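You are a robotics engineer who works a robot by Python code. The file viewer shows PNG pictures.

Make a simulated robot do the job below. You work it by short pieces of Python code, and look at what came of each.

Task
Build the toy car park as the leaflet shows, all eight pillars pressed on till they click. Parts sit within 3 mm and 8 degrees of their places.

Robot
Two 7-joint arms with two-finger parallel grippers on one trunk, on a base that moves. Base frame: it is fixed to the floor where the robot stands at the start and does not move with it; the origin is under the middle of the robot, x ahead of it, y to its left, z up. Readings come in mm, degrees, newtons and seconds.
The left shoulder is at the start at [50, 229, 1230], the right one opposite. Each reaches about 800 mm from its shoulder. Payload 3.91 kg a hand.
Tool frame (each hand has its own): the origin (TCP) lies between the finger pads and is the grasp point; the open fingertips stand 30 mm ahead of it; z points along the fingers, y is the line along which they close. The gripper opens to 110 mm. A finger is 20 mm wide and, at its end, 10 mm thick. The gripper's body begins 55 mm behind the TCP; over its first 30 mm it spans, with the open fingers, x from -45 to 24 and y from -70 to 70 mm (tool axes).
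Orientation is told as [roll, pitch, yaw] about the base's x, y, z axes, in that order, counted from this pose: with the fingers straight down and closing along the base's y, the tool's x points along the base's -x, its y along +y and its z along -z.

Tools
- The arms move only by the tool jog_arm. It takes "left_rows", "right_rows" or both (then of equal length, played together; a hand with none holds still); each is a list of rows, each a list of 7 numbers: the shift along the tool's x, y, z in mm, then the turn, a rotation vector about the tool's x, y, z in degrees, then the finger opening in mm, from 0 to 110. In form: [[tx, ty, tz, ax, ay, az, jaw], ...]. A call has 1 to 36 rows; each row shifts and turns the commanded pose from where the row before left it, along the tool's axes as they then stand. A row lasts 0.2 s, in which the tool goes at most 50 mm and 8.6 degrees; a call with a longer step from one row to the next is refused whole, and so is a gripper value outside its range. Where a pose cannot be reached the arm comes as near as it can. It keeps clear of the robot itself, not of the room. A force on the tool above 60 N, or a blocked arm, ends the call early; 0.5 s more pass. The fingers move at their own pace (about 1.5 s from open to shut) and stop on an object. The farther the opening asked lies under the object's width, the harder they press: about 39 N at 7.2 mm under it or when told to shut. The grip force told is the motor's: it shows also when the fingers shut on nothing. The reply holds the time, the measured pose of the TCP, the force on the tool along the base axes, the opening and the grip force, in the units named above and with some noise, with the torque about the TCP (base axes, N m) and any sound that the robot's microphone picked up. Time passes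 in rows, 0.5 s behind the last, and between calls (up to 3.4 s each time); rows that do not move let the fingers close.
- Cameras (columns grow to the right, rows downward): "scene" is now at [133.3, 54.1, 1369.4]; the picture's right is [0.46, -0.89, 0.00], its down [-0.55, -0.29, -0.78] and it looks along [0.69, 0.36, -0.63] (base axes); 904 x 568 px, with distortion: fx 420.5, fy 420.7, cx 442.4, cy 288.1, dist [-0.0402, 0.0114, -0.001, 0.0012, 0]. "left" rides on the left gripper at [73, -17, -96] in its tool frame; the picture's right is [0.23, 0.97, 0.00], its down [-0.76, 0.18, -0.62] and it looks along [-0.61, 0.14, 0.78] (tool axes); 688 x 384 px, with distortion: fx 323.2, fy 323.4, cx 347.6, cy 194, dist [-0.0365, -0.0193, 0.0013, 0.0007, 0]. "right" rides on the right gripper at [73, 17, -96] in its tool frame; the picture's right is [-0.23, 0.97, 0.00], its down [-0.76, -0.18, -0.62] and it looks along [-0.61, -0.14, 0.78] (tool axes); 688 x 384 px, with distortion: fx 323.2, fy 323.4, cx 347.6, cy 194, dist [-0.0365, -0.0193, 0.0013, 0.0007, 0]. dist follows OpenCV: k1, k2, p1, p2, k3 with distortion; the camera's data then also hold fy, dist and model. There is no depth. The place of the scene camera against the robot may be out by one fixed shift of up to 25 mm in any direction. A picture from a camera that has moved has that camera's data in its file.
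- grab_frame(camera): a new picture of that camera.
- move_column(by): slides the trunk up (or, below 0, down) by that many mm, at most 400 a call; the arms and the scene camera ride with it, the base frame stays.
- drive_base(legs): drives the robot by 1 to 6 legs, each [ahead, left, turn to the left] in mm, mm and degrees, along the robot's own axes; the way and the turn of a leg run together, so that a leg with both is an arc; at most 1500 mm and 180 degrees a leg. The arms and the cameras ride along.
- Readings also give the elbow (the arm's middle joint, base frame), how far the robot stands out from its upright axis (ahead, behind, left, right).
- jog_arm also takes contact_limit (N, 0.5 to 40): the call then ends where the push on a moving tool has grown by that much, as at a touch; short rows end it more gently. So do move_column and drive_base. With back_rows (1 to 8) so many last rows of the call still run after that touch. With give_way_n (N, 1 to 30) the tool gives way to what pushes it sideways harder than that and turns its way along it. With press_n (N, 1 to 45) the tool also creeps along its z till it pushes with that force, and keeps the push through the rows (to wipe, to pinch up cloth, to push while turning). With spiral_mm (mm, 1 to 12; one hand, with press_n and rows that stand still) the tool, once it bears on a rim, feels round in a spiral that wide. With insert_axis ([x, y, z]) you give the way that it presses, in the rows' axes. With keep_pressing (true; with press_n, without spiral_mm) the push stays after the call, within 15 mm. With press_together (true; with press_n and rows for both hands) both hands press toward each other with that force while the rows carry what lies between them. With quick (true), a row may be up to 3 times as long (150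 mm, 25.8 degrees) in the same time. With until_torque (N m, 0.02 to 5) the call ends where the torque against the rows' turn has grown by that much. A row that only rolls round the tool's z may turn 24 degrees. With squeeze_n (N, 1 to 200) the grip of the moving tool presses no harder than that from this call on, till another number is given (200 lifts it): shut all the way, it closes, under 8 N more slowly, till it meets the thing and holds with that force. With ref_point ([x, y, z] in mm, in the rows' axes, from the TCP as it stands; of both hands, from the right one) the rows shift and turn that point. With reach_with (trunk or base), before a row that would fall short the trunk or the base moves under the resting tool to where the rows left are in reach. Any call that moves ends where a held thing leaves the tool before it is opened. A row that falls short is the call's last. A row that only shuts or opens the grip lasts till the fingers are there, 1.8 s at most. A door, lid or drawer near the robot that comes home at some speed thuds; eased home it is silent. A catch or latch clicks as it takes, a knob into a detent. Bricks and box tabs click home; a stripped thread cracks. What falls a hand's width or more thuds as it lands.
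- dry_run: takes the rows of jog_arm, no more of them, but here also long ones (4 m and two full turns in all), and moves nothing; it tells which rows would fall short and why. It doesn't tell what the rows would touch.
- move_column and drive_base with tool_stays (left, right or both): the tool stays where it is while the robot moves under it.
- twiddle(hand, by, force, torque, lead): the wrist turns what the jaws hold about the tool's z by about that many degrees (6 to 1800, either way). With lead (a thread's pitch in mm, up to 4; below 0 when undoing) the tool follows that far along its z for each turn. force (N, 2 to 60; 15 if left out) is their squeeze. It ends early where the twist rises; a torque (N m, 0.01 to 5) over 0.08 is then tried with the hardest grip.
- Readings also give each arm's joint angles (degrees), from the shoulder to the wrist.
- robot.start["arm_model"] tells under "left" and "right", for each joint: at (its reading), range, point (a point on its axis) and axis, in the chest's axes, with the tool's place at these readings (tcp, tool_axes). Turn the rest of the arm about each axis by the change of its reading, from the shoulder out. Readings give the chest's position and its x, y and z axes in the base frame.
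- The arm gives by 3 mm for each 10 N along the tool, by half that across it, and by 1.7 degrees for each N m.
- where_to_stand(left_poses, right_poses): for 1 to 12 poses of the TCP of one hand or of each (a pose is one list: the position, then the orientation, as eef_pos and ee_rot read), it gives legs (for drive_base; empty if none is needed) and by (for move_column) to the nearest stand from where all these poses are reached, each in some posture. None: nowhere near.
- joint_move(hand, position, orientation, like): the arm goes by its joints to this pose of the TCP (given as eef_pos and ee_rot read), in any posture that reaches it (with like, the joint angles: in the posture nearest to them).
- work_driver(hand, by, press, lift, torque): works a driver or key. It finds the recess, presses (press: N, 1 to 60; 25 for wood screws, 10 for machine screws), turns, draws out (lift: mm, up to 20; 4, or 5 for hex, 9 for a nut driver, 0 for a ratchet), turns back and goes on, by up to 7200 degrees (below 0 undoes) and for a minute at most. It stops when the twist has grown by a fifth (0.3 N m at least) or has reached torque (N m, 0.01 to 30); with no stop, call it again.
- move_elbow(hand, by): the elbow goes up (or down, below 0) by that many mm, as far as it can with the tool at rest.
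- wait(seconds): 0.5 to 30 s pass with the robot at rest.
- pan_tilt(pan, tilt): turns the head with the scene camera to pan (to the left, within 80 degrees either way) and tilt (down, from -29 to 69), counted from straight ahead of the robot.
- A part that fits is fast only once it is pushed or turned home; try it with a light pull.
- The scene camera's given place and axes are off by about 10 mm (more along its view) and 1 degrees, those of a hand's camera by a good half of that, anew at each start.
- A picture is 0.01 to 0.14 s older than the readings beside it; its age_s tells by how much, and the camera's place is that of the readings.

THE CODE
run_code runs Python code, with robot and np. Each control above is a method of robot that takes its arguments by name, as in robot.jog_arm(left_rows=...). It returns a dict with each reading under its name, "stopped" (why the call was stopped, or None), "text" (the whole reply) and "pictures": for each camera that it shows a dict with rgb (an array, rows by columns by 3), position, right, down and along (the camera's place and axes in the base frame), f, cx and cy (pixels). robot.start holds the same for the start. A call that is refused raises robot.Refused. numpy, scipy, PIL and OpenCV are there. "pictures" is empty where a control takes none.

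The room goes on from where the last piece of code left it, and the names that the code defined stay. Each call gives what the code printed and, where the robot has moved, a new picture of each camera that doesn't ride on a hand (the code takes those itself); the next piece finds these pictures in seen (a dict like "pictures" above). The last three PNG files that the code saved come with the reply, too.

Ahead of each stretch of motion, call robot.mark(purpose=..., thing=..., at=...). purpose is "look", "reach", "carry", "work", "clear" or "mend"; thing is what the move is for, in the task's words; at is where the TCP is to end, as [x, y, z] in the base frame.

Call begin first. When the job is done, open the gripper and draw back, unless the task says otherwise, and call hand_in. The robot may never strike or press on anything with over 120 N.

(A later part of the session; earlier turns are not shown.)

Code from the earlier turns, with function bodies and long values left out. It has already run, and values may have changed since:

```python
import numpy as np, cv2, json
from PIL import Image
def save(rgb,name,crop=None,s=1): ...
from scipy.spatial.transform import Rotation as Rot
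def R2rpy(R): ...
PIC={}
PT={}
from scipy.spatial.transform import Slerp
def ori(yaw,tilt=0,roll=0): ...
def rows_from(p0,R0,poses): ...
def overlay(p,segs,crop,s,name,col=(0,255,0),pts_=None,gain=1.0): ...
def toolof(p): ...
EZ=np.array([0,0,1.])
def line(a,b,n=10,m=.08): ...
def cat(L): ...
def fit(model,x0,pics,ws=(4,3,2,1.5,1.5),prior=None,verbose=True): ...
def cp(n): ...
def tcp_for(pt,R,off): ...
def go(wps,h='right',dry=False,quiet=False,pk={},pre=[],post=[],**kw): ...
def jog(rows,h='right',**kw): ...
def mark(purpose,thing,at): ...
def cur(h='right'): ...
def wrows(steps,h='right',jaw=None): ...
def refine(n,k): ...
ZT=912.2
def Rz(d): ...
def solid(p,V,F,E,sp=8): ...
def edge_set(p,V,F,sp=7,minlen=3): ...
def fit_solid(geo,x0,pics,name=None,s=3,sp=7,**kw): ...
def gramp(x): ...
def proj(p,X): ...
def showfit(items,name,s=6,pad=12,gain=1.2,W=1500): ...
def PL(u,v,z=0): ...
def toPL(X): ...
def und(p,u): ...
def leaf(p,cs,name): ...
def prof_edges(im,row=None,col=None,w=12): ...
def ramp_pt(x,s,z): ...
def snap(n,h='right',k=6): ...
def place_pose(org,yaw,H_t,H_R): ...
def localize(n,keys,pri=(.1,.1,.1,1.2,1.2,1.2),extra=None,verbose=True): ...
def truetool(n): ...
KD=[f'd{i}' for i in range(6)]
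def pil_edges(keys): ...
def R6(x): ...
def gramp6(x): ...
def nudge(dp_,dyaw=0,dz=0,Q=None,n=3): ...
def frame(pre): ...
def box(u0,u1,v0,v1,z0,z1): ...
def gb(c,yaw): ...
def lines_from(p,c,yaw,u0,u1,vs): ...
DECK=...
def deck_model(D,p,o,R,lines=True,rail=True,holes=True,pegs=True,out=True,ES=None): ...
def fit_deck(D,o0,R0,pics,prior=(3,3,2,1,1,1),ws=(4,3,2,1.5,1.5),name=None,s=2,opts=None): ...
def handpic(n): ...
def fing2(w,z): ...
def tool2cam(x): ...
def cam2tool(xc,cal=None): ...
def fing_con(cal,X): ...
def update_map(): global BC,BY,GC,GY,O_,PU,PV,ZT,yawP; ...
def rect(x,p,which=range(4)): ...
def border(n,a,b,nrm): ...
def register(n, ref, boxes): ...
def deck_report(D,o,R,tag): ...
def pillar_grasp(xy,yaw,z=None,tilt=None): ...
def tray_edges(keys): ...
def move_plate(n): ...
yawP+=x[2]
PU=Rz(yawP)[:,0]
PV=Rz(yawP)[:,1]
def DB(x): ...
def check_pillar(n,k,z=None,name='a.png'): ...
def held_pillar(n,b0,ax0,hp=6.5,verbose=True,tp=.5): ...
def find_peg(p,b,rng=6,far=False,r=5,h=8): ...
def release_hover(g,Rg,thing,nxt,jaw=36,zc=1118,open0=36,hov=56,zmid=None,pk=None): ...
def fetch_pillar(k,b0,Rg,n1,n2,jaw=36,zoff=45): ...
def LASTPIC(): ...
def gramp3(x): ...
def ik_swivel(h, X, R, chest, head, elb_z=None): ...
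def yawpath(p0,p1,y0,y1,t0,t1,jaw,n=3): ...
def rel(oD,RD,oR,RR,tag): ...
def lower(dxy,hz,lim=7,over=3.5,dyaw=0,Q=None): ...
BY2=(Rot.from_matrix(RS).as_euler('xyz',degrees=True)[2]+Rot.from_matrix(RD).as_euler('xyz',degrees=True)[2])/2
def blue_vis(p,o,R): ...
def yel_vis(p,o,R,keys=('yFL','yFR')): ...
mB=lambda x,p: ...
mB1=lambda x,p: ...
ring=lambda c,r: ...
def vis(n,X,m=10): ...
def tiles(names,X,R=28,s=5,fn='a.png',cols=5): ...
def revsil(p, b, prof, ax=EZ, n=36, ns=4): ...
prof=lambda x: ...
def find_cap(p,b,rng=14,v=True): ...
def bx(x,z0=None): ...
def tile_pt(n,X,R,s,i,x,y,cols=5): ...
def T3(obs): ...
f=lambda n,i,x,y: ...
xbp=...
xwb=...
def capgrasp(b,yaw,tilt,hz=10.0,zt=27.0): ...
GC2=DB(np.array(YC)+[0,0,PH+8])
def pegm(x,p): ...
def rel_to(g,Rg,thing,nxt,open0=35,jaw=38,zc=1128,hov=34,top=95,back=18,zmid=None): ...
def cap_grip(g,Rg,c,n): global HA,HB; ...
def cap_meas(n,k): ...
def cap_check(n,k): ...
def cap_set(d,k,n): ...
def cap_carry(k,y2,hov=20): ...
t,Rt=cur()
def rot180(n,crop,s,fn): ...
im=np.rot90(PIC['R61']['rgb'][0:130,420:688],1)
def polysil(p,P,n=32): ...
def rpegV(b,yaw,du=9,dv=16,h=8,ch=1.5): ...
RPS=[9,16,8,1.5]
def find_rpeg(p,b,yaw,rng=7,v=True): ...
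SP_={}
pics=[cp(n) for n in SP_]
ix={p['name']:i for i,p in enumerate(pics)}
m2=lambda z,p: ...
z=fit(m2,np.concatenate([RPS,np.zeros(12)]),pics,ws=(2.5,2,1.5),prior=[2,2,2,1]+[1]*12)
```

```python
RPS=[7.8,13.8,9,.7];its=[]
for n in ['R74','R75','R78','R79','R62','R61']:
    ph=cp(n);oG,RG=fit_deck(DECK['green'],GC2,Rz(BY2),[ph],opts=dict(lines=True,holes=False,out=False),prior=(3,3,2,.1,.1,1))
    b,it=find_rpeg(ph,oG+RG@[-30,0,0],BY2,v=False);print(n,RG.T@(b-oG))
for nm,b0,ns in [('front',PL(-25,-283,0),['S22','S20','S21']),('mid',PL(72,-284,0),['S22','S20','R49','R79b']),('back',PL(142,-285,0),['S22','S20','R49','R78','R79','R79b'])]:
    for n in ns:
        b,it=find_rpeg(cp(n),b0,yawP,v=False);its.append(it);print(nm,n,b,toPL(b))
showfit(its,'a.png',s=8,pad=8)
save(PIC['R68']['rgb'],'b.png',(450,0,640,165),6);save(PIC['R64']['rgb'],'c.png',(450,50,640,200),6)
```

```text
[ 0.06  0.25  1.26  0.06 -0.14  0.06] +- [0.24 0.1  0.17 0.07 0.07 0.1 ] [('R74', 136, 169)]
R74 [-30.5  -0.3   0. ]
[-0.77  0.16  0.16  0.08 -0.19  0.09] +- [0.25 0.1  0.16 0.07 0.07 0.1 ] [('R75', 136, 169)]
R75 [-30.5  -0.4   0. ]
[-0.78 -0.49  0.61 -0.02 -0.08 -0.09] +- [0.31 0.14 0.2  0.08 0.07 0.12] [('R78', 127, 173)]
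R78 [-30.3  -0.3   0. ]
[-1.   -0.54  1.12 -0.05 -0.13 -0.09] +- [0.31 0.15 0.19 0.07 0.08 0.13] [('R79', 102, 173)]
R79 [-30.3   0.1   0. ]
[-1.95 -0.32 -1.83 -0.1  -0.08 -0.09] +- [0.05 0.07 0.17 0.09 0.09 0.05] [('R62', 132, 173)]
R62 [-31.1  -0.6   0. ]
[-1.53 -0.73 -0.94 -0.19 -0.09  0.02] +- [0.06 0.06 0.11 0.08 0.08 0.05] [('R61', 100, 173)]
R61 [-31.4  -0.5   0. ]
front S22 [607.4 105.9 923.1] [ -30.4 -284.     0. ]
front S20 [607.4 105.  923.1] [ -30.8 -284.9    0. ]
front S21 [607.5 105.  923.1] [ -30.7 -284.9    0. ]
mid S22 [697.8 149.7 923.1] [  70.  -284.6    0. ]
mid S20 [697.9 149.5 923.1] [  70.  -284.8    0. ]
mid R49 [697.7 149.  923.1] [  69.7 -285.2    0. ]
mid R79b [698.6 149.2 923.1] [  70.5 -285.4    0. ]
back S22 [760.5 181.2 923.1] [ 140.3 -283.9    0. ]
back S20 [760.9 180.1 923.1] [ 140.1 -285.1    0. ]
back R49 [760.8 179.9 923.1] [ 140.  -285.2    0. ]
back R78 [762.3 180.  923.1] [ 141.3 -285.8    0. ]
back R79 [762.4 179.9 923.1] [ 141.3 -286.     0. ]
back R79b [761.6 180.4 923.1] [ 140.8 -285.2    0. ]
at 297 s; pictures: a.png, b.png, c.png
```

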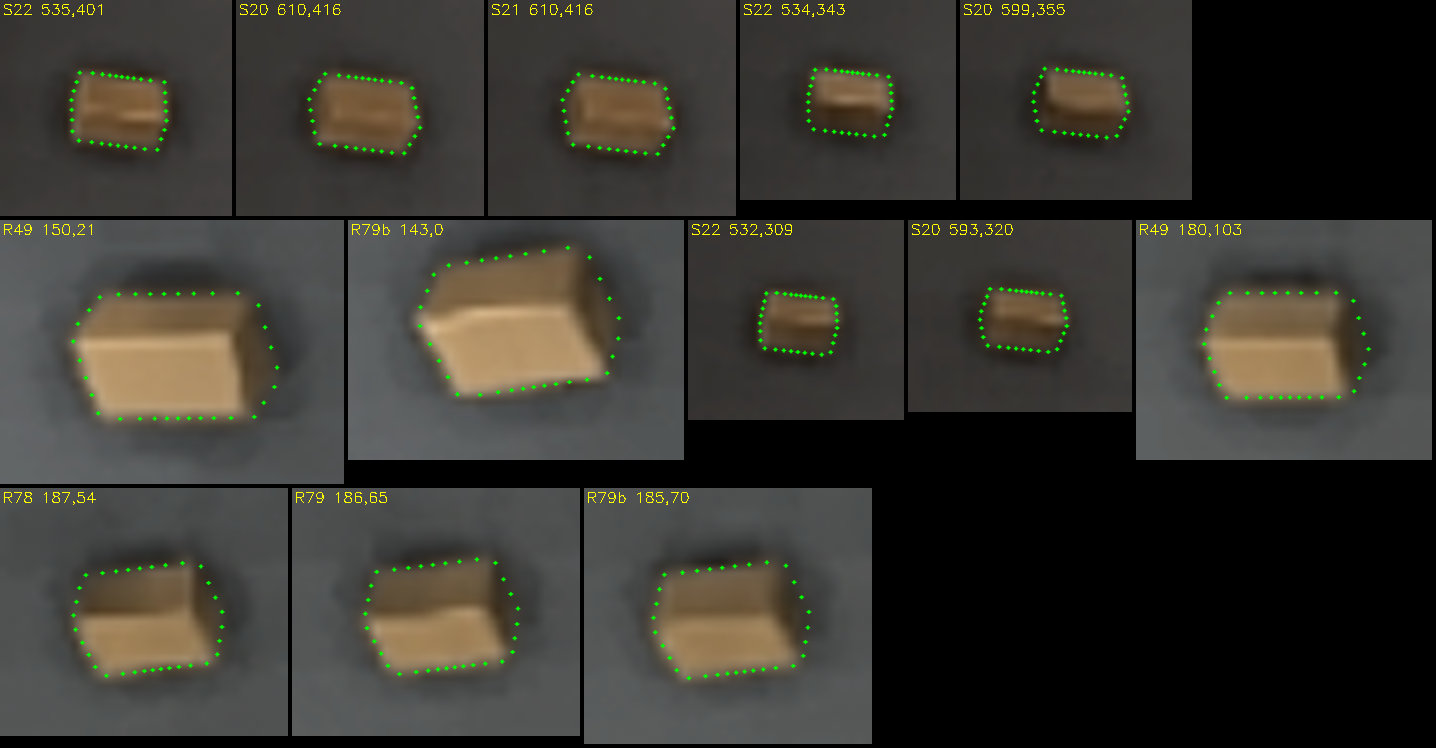

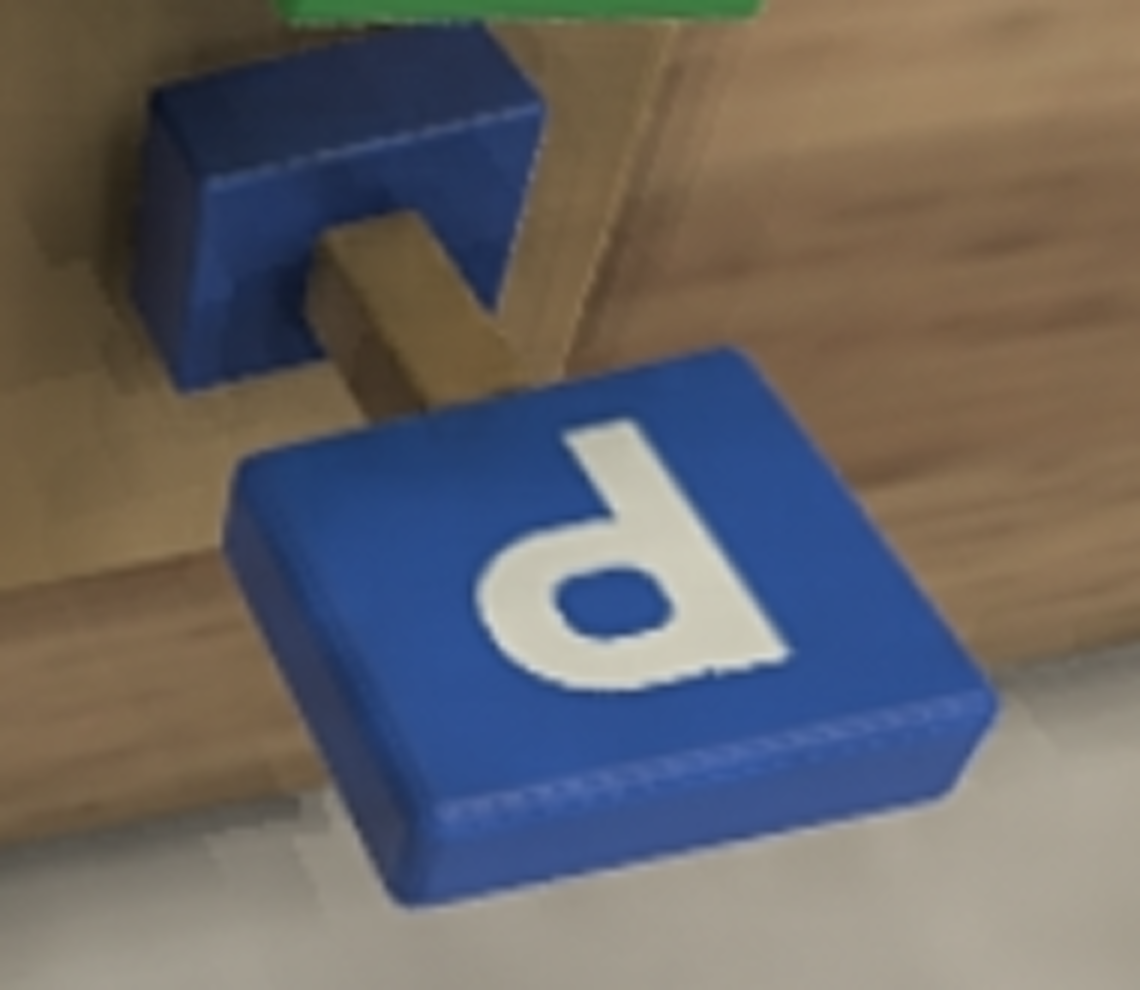

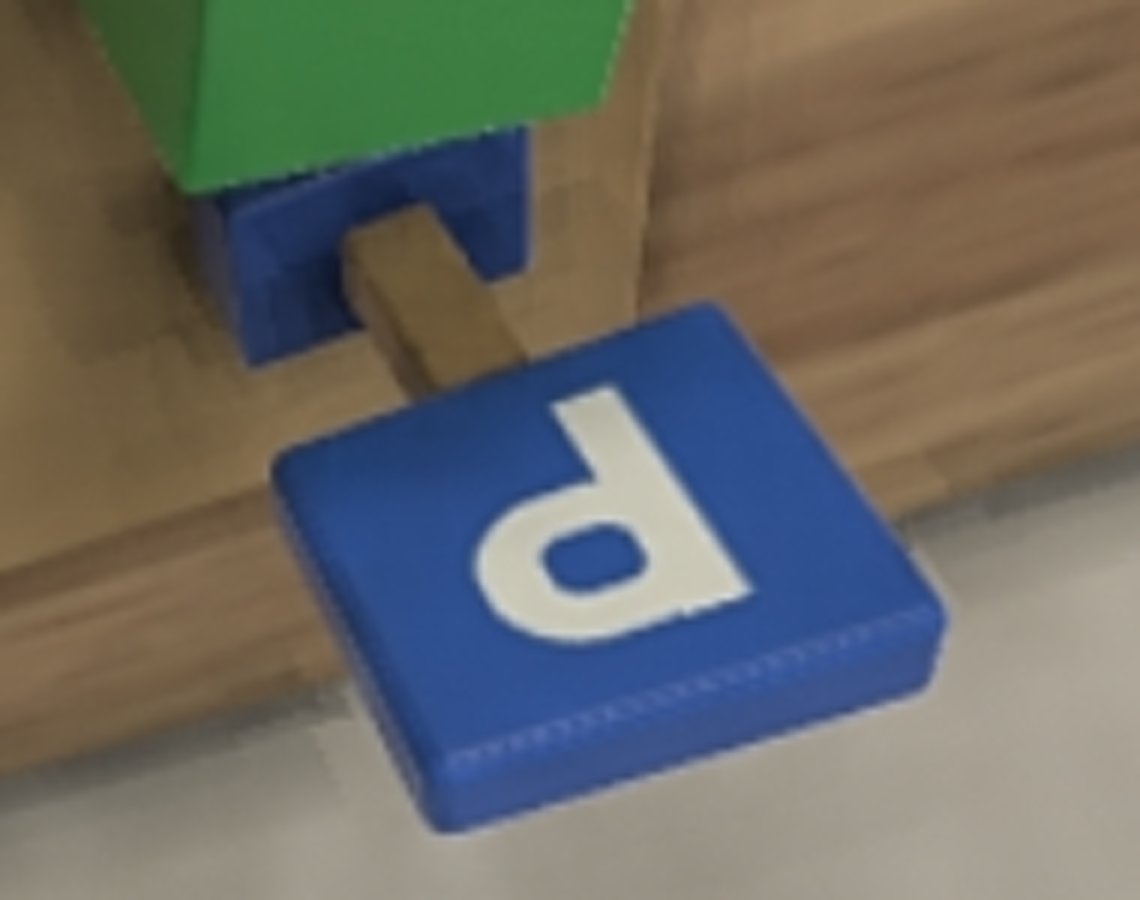

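```python
RP={'booth':PL(-30.3,-284.7,0),'blue':PL(70,-285,0),'green':PL(140.3,-285,0)}
print([(j['range']) for j in robot.start['arm_model']['right']['joints']] if 'joints' in robot.start['arm_model']['right'] else robot.start['arm_model']['right'])
def boxgrasp(b,yaw,tilt,hz,zt=17.):
    R=ori(yaw,tilt);return tcp_for(np.array(b)+[0,0,hz],R,[0,0,zt]),R
t,Rt=cur()
for tl in (0,8,15):
    g,Rg=boxgrasp([715.5,-55.9,ZT],-99.3,tl,37);q,Rq=boxgrasp(RP['booth'],yawP,tl,37)
    g2,Rg2=boxgrasp([950.9,-6.3,ZT],-83.5,tl,34);q2,Rq2=boxgrasp(RP['blue'],yawP,tl,34)
    w=[(t+[0,0,40],Rt,50),((t+g)/2+[0,0,90],ori(-32,tl),50),(g+[0,0,50],Rg,50),(g,Rg,50),(g+[0,0,50],Rg,50),((g+q)/2+[0,0,60],ori(-36,tl),50),(q+[0,0,45],Rq,50),(q,Rq,50),(q+[0,0,50],Rq,50),((q+g2)/2+[0,0,70],ori(-30,tl),50),(g2+[0,0,45],Rg2,50),(g2,Rg2,50),(g2+[0,0,60],Rg2,50),((q2+g2)/2+[0,0,70],ori(-30,tl),50),(q2+[0,0,45],Rq2,50),(q2,Rq2,50)]
    print(tl,robot.dry_run(right_rows=rows_from(t,Rt,w))['text'][:700])
tiles(['R0','L0','S0','S2','S3'],np.array([715,-56,ZT+24]),R=30,s=5)
```

```text
{'at': [96.26, 30.45, -73.23, 105.46, -79.02, 107.6, -102.44], 'range': [[-66.0, 170.0], [-23.0, 147.0], [-147.0, 147.0], [2.0, 144.0], [-164.0, 164.0], [-115.0, 115.0], [-172.0, 172.0]], 'point': [[50.0, -164.6, 0.0], [50.0, -229.0, 0.0], [129.7, -276.1, 8.7], [324.7, -369.6, 35.9], [363.4, -285.6, 68.6], [405.4, -95.8, 130.3], [405.4, -95.7, 75.3]], 'axis': [[0.0, -1.0, 0.0], [0.109, 0.0, -0.994], [0.857, -0.5067, 0.094], [-0.2497, -0.2488, 0.9358], [0.2061, 0.9306, 0.3024], [-0.9764, 0.2161, 0.0003], [-0.0003, 0.0001, -1.0]], 'slides': [False, False, False, False, False, False, False], 'tcp': [405.4, -95.7, -59.7], 'tool_axes': [[-1.0, 0.0007, 0.0003], [0.0007, 1.0, 0.0001], [-0.0003, 0.0001, -1.0]]}
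0 every row is in reach
8 every row is in reach
15 right hand would fall short: row 9 (row 9: joint 4 at its end (1 is at the shoulder); short by 5.0 mm and 0.0 degrees; another posture of the arm reaches the last pose; with reach_with the robot looks for a place from which the rows are in reach)
at 297 s; pictures: scene, a.png
```

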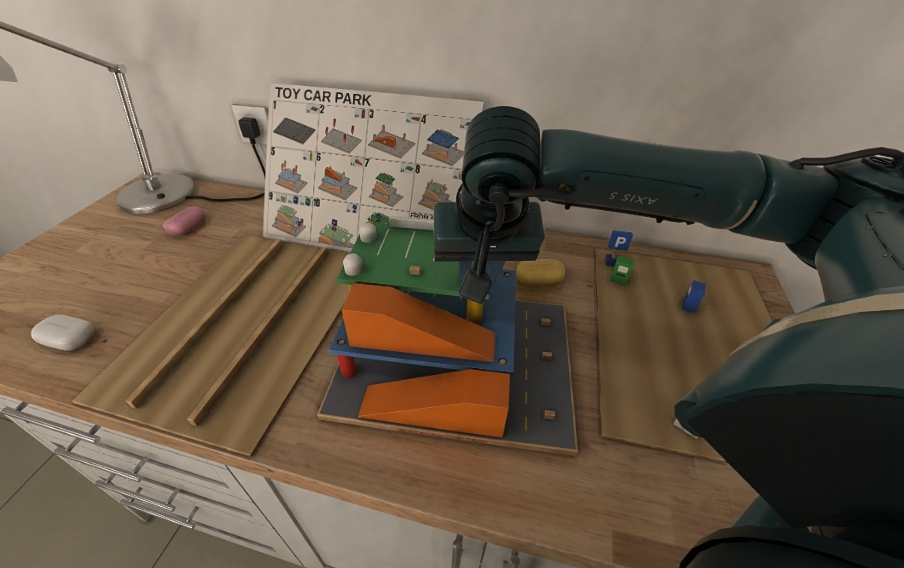

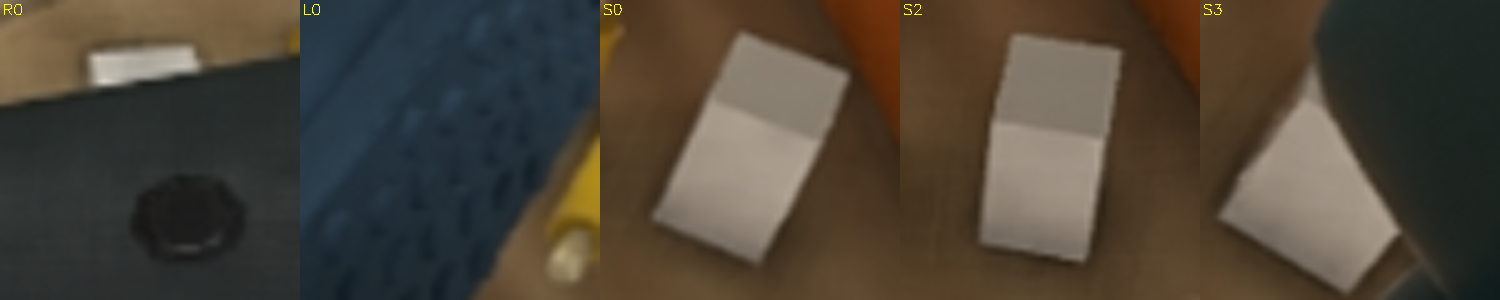

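```python
TILT=6
g,Rg=boxgrasp([715.5,-55.9,ZT],-99.3,TILT,37)
t,Rt=cur();mark('clear','white cap',[t[0],t[1],1135]);jog([[0,0,0,0,0,0,35]])
mark('reach','booth',g)
w=[(np.array([t[0],t[1],1136]),ori(36,20),35),(np.array([665,150,1125.]),ori(-8,12),56),(np.array([695,40,1085.]),ori(-55,8),56),(g+[-3,14,68],ori(-93,TILT),56),(g+[0,0,42],Rg,56)]
go(w,dry=True,pk=dict(v=44,w=8,blend=24,vend=7))
r=go(w,pk=dict(v=44,w=8,blend=24,vend=7))
snap('R80');snap('S23','scene')
x=fit_solid(lambda x:bx([*x,*xwb[3:]]),xwb[:3],[cp('R80')],'a.png',s=4,sp=3,ws=(6,4,3,2,1.5),prior=[5,5,6])
save(PIC['R80']['rgb'],'b.png',None,1.5)
```

```text
t 298.1 stop None | pos [638.8, 243.6, 1094.1] rot [0.2, -22.3, 36.1] F [0.0, -0.5, -0.3] T [0.03, 0.02, -0.03] w 34.9 g 0.0 q [64.9, 71.0, -64.1, 124.7, -117.6, 93.5, -97.2] elb [715.5, -65.2, 1241.3]
  cam-tool [ 638.3  244.  1094. ] [  0.2 -22.3  36.1]
23 every row is in reach
t 303.0 stop None | pos [713.3, -54.8, 1008.5] rot [-0.5, -6.1, -99.4] F [0.7, 0.2, 0.9] T [0.01, -0.03, 0.02] w 55.9 g 0.0 q [57.6, 119.6, -89.5, 123.4, -92.4, 64.2, -6.7] elb [628.7, -277.1, 1355.7]
  cam-tool [ 713.5  -54.1 1007.8] [ -0.5  -6.  -99.4] rows 23 err [-2.2  0.  -3.5] [ 0.1  0.5 -0.1]
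[713.94 -55.52 -99.57] +- [0.04 0.05 0.15] [('R80', 85, 117)]
at 303 s; pictures: scene, a.png, b.png
```

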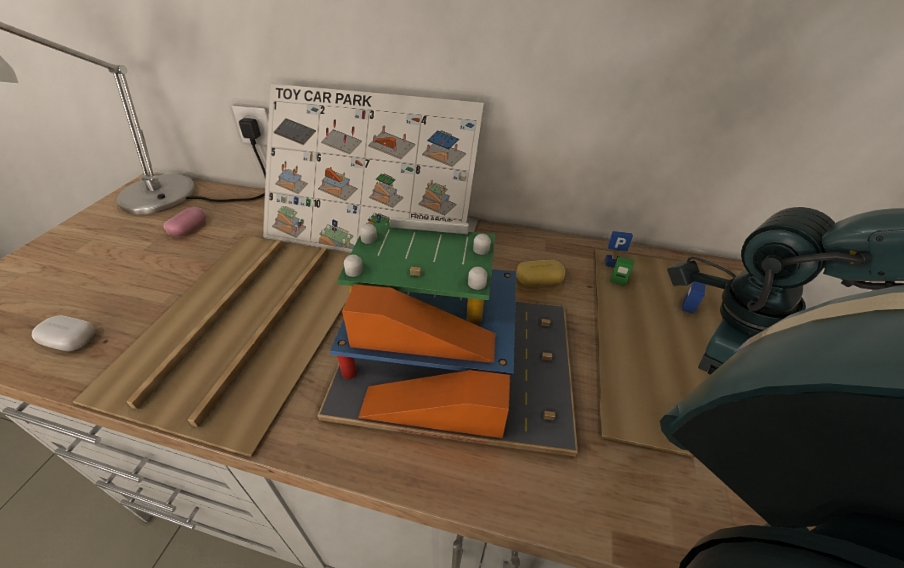

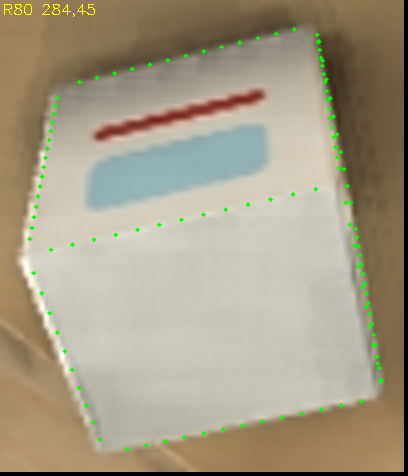

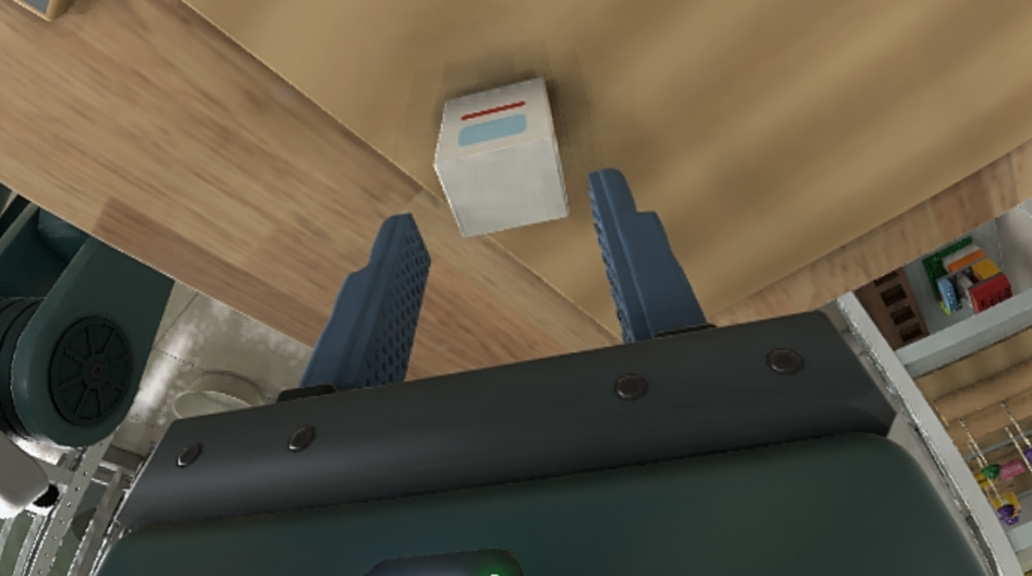

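```python
SZ={'booth':[31.8,39.7,49.9],'pump':[19.6,27.7,46.0]}
x=fit_solid(lambda x:bx([*x[:3],*SZ['booth']],ZT+x[3]),[*x,0],[cp('R80')],'a.png',s=4,sp=3,ws=(3,2,1.5),prior=[3,3,3,1.5])
g,Rg=boxgrasp([x[0],x[1],ZT],x[2],TILT,37)
r=go([(g,Rg,56)],pk=dict(v=18,acc=7,vend=4),post=[0])
snap('R81')
def inhand_box(n,sz,o0,R0,prior=(2,1.5,2,1,2,1),fn='b.png',hide=True):
    hp=handpic(n);V0,F=box(-sz[0]/2,sz[0]/2,-sz[1]/2,sz[1]/2,0,sz[2]);RR=lambda x:R0@Rot.from_rotvec(np.radians(x[3:])).as_matrix()
    geo=lambda x:(o0+R0@x[:3]+V0@RR(x).T,F)
    x=fit_solid(geo,np.zeros(6),[hp],fn,s=4,sp=2,ws=(4,3,2,1.5),prior=list(prior));return o0+R0@x[:3],RR(x)
t,Rt=toolof(PIC['R81']);o0=Rt.T@(np.array([x[0],x[1],ZT])-t);R0=Rt.T@Rz(x[2])
Ho,HR=inhand_box('R81',SZ['booth'],o0,R0);print(o0,Ho,Rot.from_matrix(Rt@HR).as_euler('xyz',degrees=True))
```

```text
[713.95 -54.36 -99.56   2.08] +- [0.06 0.12 0.16 0.23] [('R80', 95, 117)]
t 305.4 stop None | pos [715.9, -53.2, 969.0] rot [0.3, -6.2, -99.5] F [0.4, 0.5, 0.5] T [0.01, 0.02, 0.07] w 39.4 g 38.4 q [55.4, 114.9, -94.4, 121.1, -97.5, 58.0, -3.0] elb [642.4, -257.8, 1346.6]
  cam-tool [716.1 -53.2 968.8] [  0.3  -6.2 -99.4] rows 6 err [ 1.8 -0.6 -0.5] [-0.3 -0.2  0.2]
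[ 1.38  1.7  -1.14  0.68  0.5  -0.83] +- [0.1  0.06 0.14 0.1  0.11 0.15] [('R81', 119, 174)]
[ 4.3 -2.2 53.2] [ 3.1 -0.5 54.5] [   0.7    0.5 -100.4]
at 305 s; pictures: scene, a.png, b.png
```

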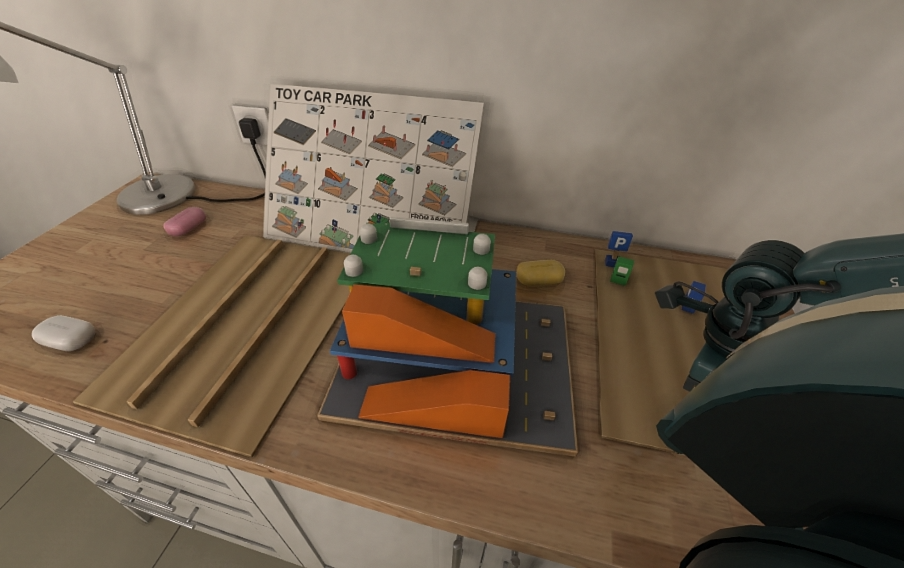

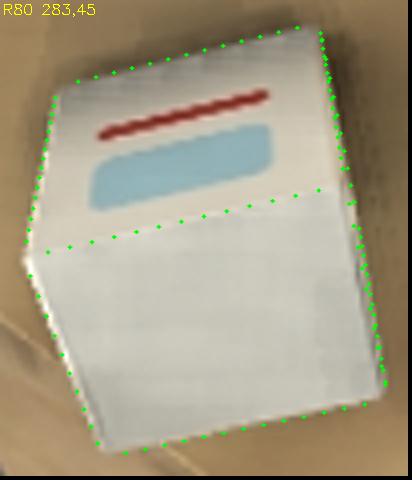

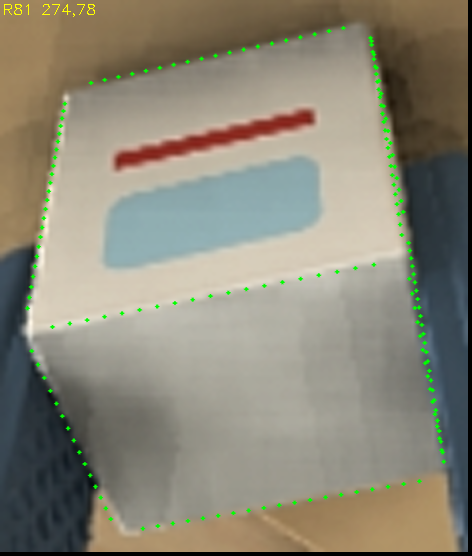

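```python
def upright_R(Rt):  # part frame in the tool: stands upright, sides flat on the pads
    y=np.array([0,1.,0]);z=Rt.T@EZ;z=z-y*(z@y);z/=np.linalg.norm(z);return np.stack([np.cross(y,z),y,z],1)
R0=upright_R(Rt);o0=np.array([o0[0],-.3,o0[2]])
Ho,HR=inhand_box('R81',SZ['booth'],o0,R0,prior=(2,.5,.3,.1,.2,.2),fn='c.png');print(Ho,np.degrees(Rot.from_matrix(R0.T@HR).as_rotvec()))
q,Rq=place_pose(RP['booth'],yawP,Ho,HR);print(q,R2rpy(Rq))
t,Rt=cur();mark('carry','booth',q)
sl=Slerp([0,1],Rot.from_matrix(np.array([Rt,Rq])))
w=[(t+[-2,3,36],sl(.03).as_matrix(),0),(t+(q-t)*.5+[0,0,52],sl(.55).as_matrix(),0),(q+(t-q)*.08+[0,0,48],Rq,0),(q+[0,0,36],Rq,0)]
go(w,dry=True,pk=dict(v=42,w=8,blend=22,vend=6))
r=go(w,pk=dict(v=42,w=8,blend=22,vend=6))
snap('R82');snap('S24','scene');save(PIC['R82']['rgb'],'a.png',None,2)
```

```text
[ 0.73  0.26  0.45 -0.21  0.04 -0.01] +- [0.09 0.05 0.14 0.07 0.08 0.1 ] [('R81', 131, 174)]
[ 3.6 -0.  52.8] [-0.2  0.  -0. ]
[605.9 104.2 976. ] [ 0.2 -6.3 26.1]
22 every row is in reach
t 310.1 stop None | pos [605.3, 105.9, 1012.8] rot [0.4, -6.2, 25.6] F [0.3, 0.6, 0.1] T [0.0, 0.03, 0.02] w 39.4 g 38.9 q [52.9, 92.8, -73.3, 138.4, -110.8, 75.1, -87.1] elb [698.4, -171.0, 1283.3]
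  cam-tool [ 605.   105.7 1012.9] [ 0.4 -6.2 25.7] rows 22 err [-0.8  1.5  0.9] [ 0.1  0.1 -0.4]
at 310 s; pictures: scene, c.png, a.png
```

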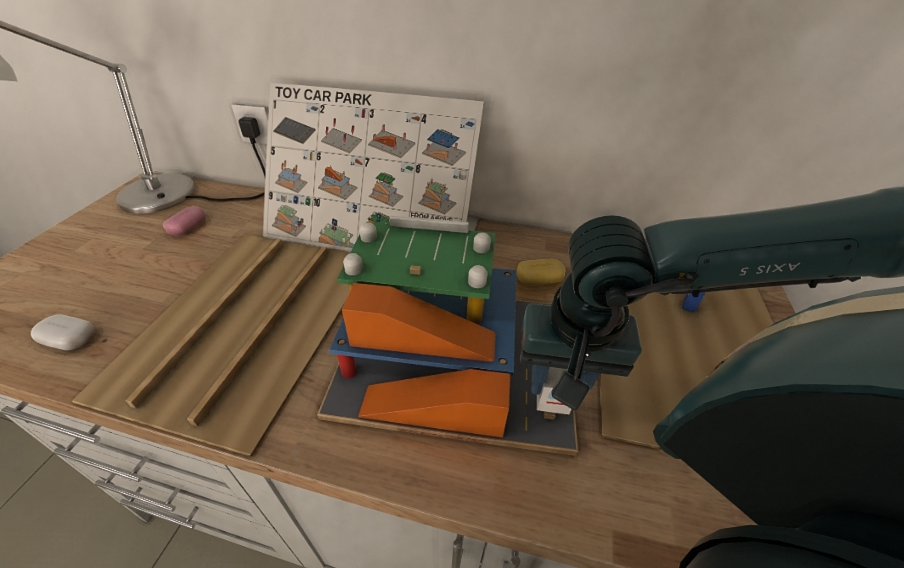

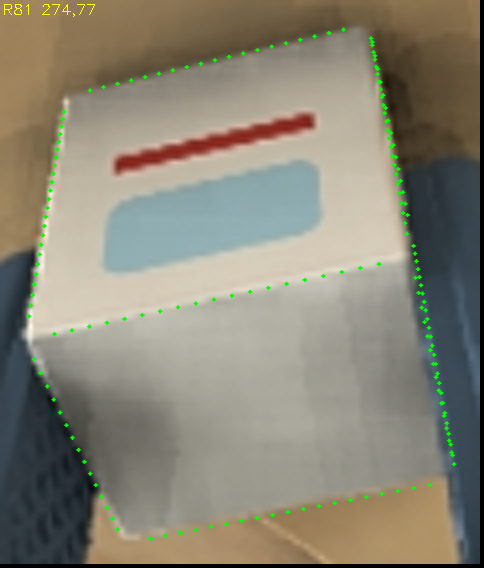

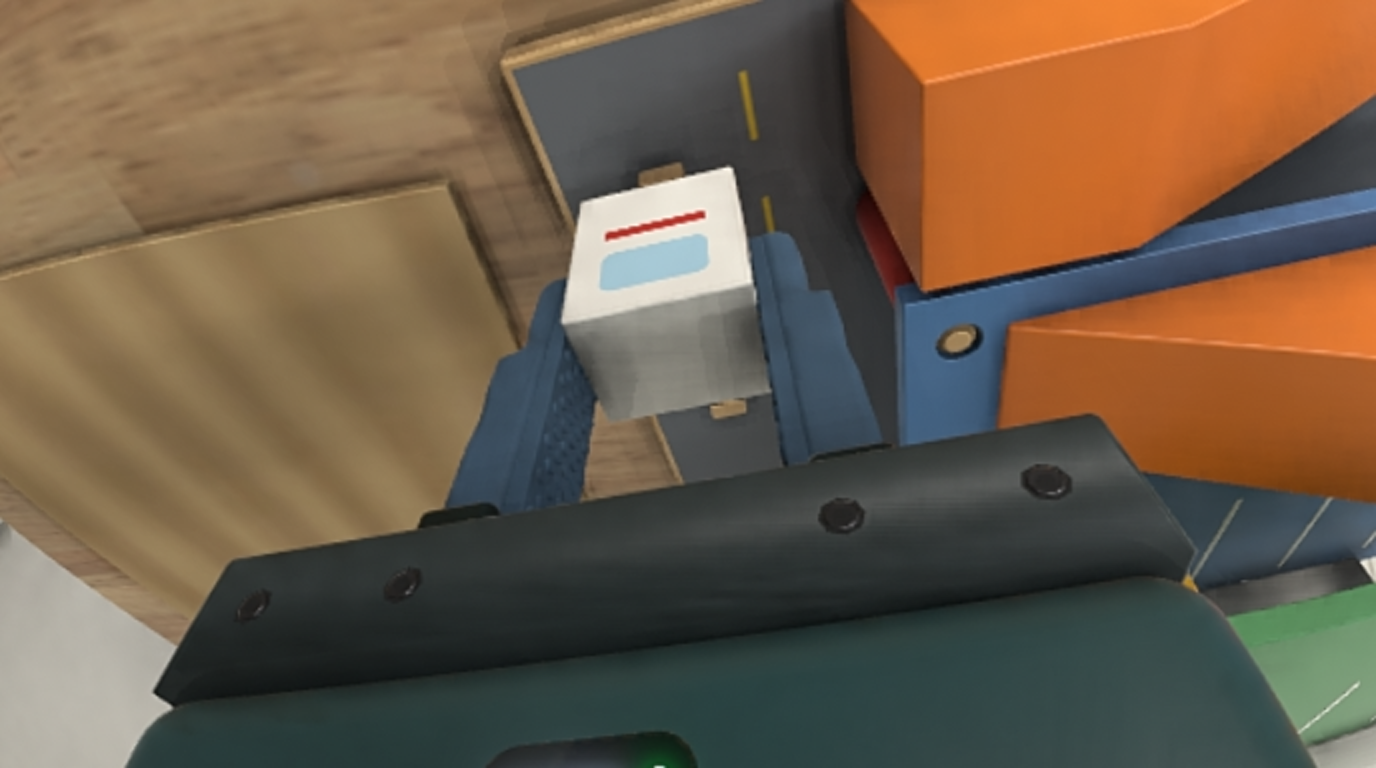

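```python
print(KD,[toPL(PT[k]) for k in KD])
def rpeg_near(b,yaw,hmax=7):
    T=lambda x:b+Rz(yaw)@np.array(x,float);du,dv=RPS[0]/2,RPS[1]/2
    return cat([line(T([-du,-dv,0]),T([-du,dv,0]),14),line(T([-du,-dv,0]),T([-du,-dv,hmax]),6),line(T([-du,dv,0]),T([-du,dv,hmax]),6)])
ph=cp('R82');t,Rt=toolof(PIC['R82'])
m=lambda x,p:rpeg_near(RP['booth']+Rz(yawP)@[x[0],x[1],0],yawP,6)
x=fit(m,[0,0],[ph],ws=(4,3,2,1.5),prior=[3,3]);b=RP['booth']+Rz(yawP)@[x[0],x[1],0]
showfit([(ph,m(x,ph)[0])],'a.png',s=14,pad=10)
Ho2,HR2=inhand_box('R82',SZ['booth'],Ho,HR,prior=(1,.5,.3,.1,.2,.2),fn='c.png');print(Ho2)
foot=t+Rt@Ho2;print('need (plate frame)',Rz(-yawP)@(b-foot),'yaw',yawP-Rot.from_matrix(Rt@HR2).as_euler('xyz',degrees=True))
overlay(ph,[[PT[k]+PU*s for s in(-12,12)] for k in KD[:3]]+[[PT[k]+PV*s for s in(-3,3)] for k in KD[:3]],(230,0,460,200),5,'b.png')
```

```text
['d0', 'd1', 'd2', 'd3', 'd4', 'd5'] [array([ -44.8, -254.7,   -0. ]), array([  -4.6, -254.7,   -0. ]), array([  35.6, -254.7,   -0. ]), array([  75.7, -254.7,   -0. ]), array([ 115.7, -254.6,    0. ]), array([ 155.8, -254.7,   -0. ])]
[ 0.89 -0.26] +- [0.07 0.08] [('R82', 26, 26)]
[ 0.04 -0.03 -0.31 -0.09  0.33 -0.29] +- [0.08 0.04 0.12 0.06 0.08 0.09] [('R82', 146, 174)]
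[ 3.5 -0.1 53.1]
need (plate frame) [  1.   -2.1 -36.6] yaw [26.1 25.8  0.7]
at 310 s; pictures: a.png, c.png, b.png
```

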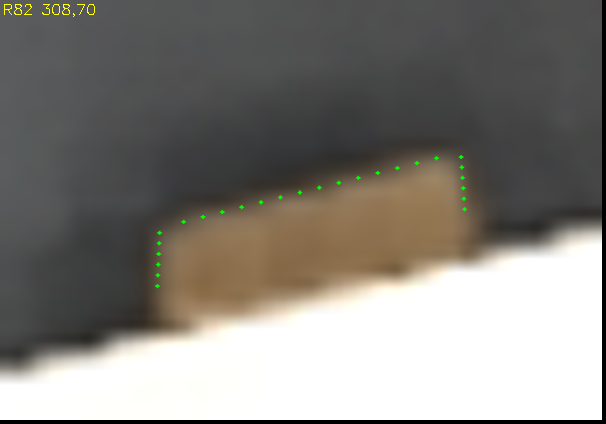

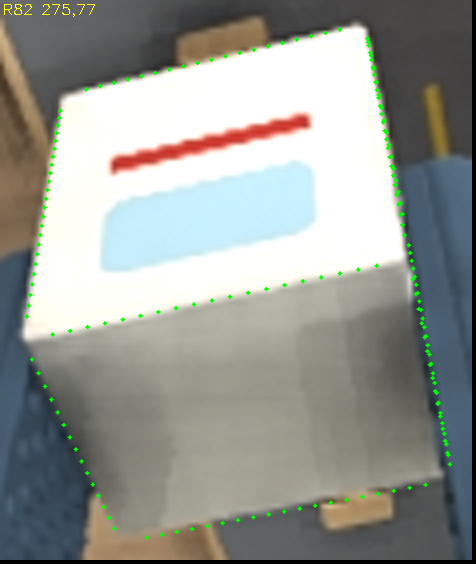

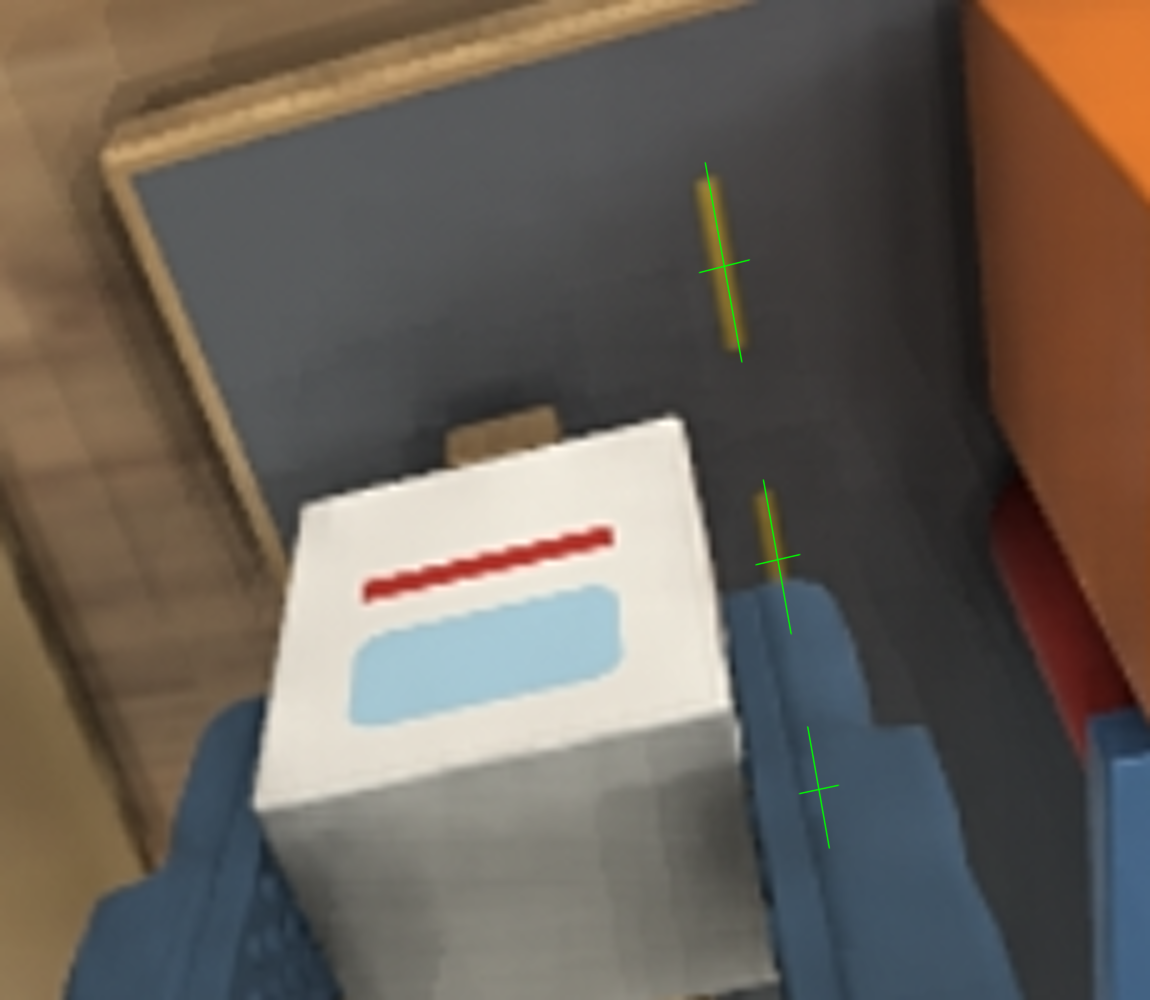

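```python
Ho,HR=Ho2,HR
def dash_model(o,yaw,keys,hl=10.2):
    L=[]
    for k in keys:
        c=o+Rz(yaw)@(Rz(-yawP)@(PT[k]-PL(0,-255,0)));T=lambda u,v:c+Rz(yaw)@np.array([u,v,0])
        L+=[line(T(-hl,-1.2),T(hl,-1.2),10),line(T(-hl,1.2),T(hl,1.2),10),line(T(-hl,-1),T(-hl,1),3,.3),line(T(hl,-1),T(hl,1),3,.3)]
    return cat(L)
def by_dashes(n,keys,fn='b.png'):
    ph=cp(n);m=lambda x,p:dash_model(PL(x[0],-255+x[1],0),yawP,keys)
    x=fit(m,[0,0],[ph],ws=(3,2,1.5),prior=[2,2]);showfit([(ph,m(x,ph)[0])],fn,s=5,pad=15);return x
x82=by_dashes('R82',['d0'])
d=Rz(yawP)@[.5,-2.1,0];t,Rt=cur();mark('work','booth',t+d+[0,0,-36.6])
r=nudge(d[:2],.5,23.5,n=4)
snap('R83');x83=by_dashes('R83',['d0']);t,Rt=toolof(PIC['R83'])
b=RP['booth']+Rz(yawP)@[.4+x83[0]-x82[0],-.26+x83[1]-x82[1],0]
foot=t+Rt@Ho;print('need (plate frame)',Rz(-yawP)@(b-foot),Rot.from_matrix(Rt@HR).as_euler('xyz',degrees=True));d=b-foot
save(PIC['R83']['rgb'],'a.png',None,1.5)
```

```text
[ 0.01 -0.31] +- [0.1  0.07] [('R82', 26, 26)]
t 311.2 stop None | pos [606.8, 103.5, 988.6] rot [0.6, -6.2, 26.2] F [0.2, -0.5, 0.2] T [-0.05, 0.0, -0.02] w 39.4 g 39.3 q [49.9, 91.8, -75.7, 136.7, -115.1, 71.6, -86.9] elb [702.3, -170.4, 1277.2]
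  cam-tool [607.2 103.5 989.8] [ 0.5 -6.2 26.2]
[0.16 0.04] +- [0.09 0.07] [('R83', 26, 26)]
need (plate frame) [ -0.3   1.  -13.5] [ 0.3  0.1 26.3]
at 311 s; pictures: scene, b.png, a.png
```

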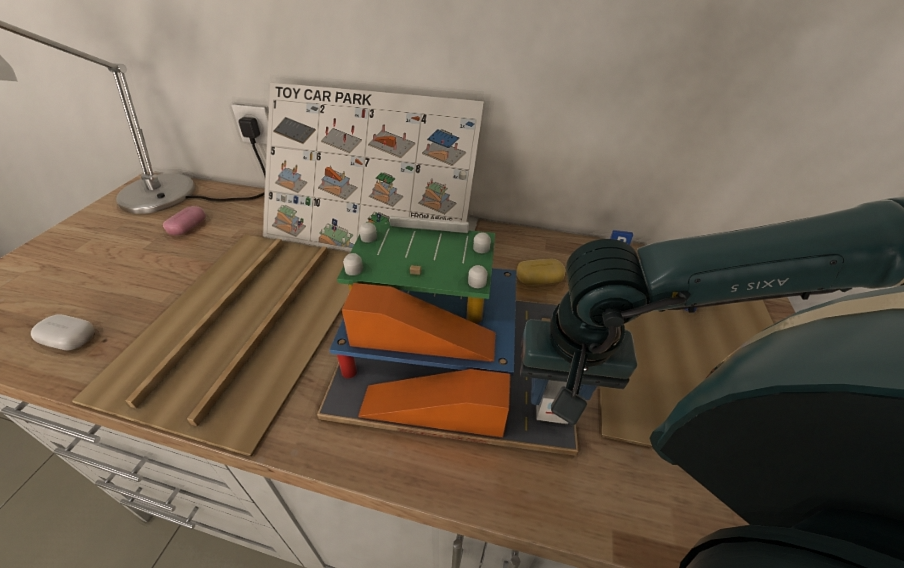

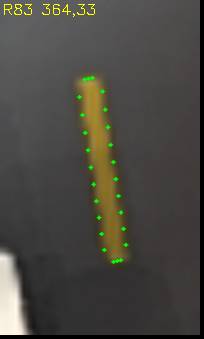

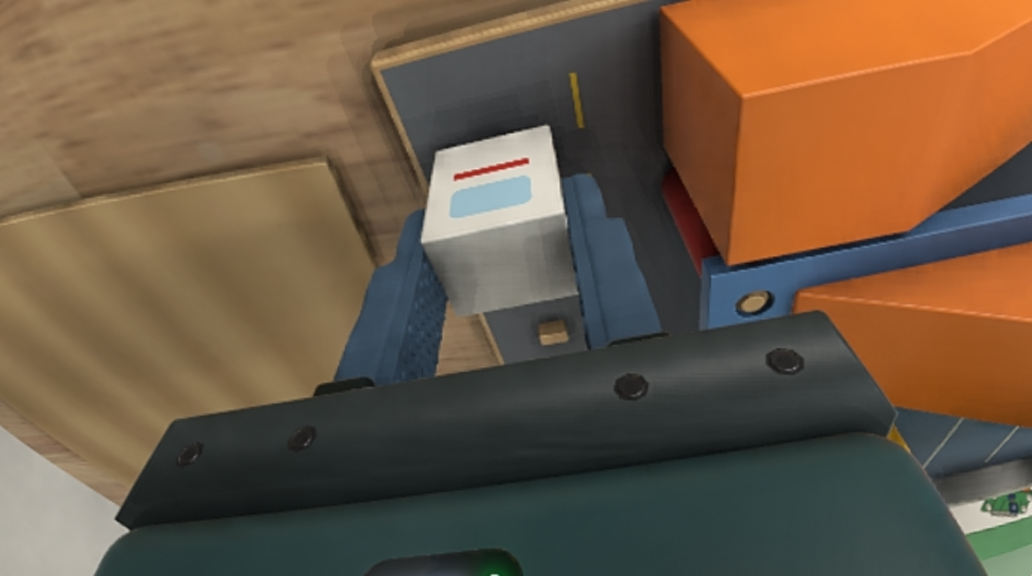

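```python
dd=Rz(yawP)@[-.2,.9,0]
r,rem=lower(dd[:2],13.5,lim=7,over=3.5);print(rem)
snap('R84');save(PIC['R84']['rgb'],'a.png',(220,0,480,260),3)
```

```text
t 313.1 stop stopped in row 7 (right hand): the force on the tool changed by as much as was asked; the commanded pose now lies on the row's line, as far along as the tool got | pos [606.4, 103.5, 977.3] rot [0.5, -6.2, 26.2] F [0.6, -0.3, 0.9] T [-0.01, 0.01, -0.01] w 39.4 g 38.6 q [48.5, 90.5, -76.6, 135.7, -117.3, 70.4, -86.0] elb [704.9, -164.6, 1274.6]
  cam-tool [606.5 104.2 977.9] [ 0.4 -6.2 26.2]
   ["stopped in row 7 (right hand): the force on the tool changed by as much as was asked; the commanded pose now lies on the row's line, as far along as the tool got"]
went down 11.844359846448924 of 13.5
1.6556401535510759
at 313 s; pictures: scene, a.png
```

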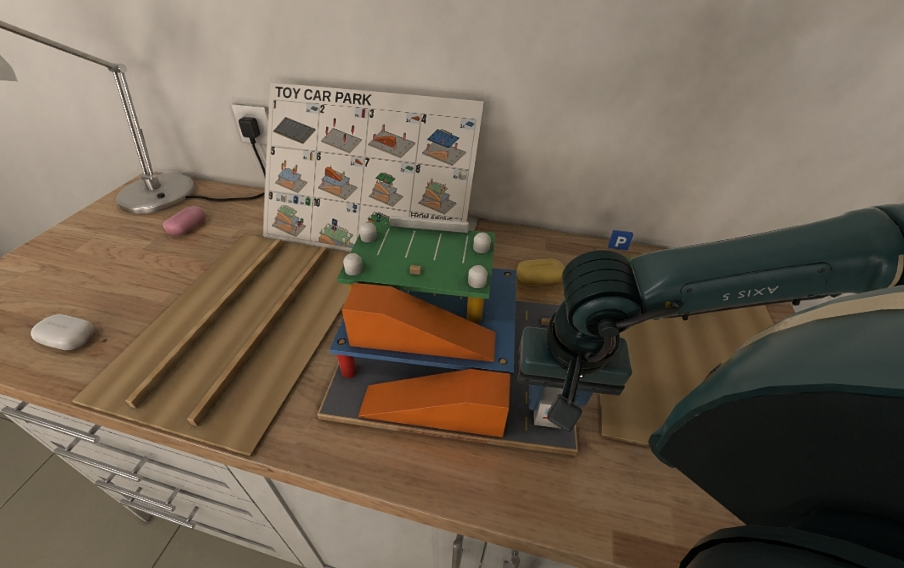

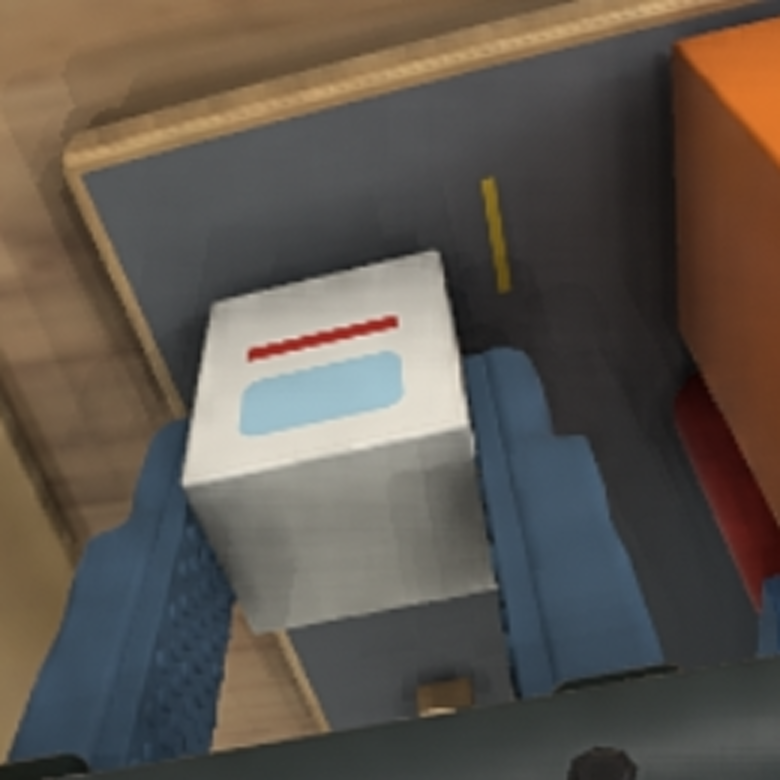

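```python
TILT=8
g,Rg=boxgrasp([xbp[0],xbp[1],ZT],xbp[2]-180,TILT,34)
t,Rt=cur();mark('clear','booth',t+[0,0,48]);jog([[0,0,0,0,0,0,52]])
mark('reach','blue pump',g)
sl=Slerp([0,1],Rot.from_matrix(np.array([Rt,Rg])))
w=[(t+[0,0,56],Rt,52),(t+(g-t)*.5+[0,0,72],sl(.55).as_matrix(),44),(g+(t-g)*.06+[0,0,58],Rg,44),(g+[0,0,42],Rg,44)]
go(w,dry=True,pk=dict(v=44,w=8,blend=18,vend=7))
r=go(w,pk=dict(v=44,w=8,blend=18,vend=7))
snap('R85');snap('S25','scene')
x=fit_solid(lambda x:bx([*x[:3],*SZ['pump']],ZT+x[3]),[xbp[0],xbp[1],xbp[2]-180,0],[cp('R85')],'a.png',s=4,sp=3,ws=(6,4,3,2,1.5),prior=[5,5,6,1])
save(PIC['R85']['rgb'],'b.png',None,1.5)
xb=fit_solid(lambda x:bx([*x[:3],*SZ['booth']],PL(0,0,0)[2]+x[3]),[*RP['booth'][:2],yawP,0],[cp('S25')],'c.png',s=8,sp=3,ws=(3,2,1.5),prior=[3,3,4,2]);print(toPL(np.array([*xb[:2],923.1])))
```

```text
t 313.7 stop None | pos [606.5, 103.4, 977.3] rot [0.5, -6.2, 26.2] F [0.1, -0.1, 0.0] T [0.0, 0.0, -0.01] w 52.3 g 0.1 q [48.5, 90.5, -76.6, 135.7, -117.2, 70.4, -86.0] elb [704.9, -164.6, 1274.6]
  cam-tool [606.6 104.1 977.9] [ 0.4 -6.2 26.2]
20 every row is in reach
t 318.2 stop None | pos [949.7, -3.3, 1007.8] rot [0.0, -8.1, -83.4] F [0.2, -0.1, 0.0] T [0.01, -0.01, 0.01] w 44.2 g 0.1 q [51.6, 86.9, -66.1, 57.8, -90.7, 81.2, -56.2] elb [707.9, -144.2, 1265.6]
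  cam-tool [ 950.3   -3.5 1008.1] [ -0.   -8.  -83.4] rows 20 err [-0.3  0.5 -0.2] [-0.1  0.   0.1]
[950.44  -7.22 -83.86  -0.93] +- [0.04 0.18 0.25 0.29] [('R85', 77, 90)]
[606.96 105.78  26.     0.85] +- [0.66 0.12 0.29 0.96] [('S25', 103, 117)]
[ -30.9 -284.     0. ]
at 318 s; pictures: scene, a.png, b.png, c.png
```

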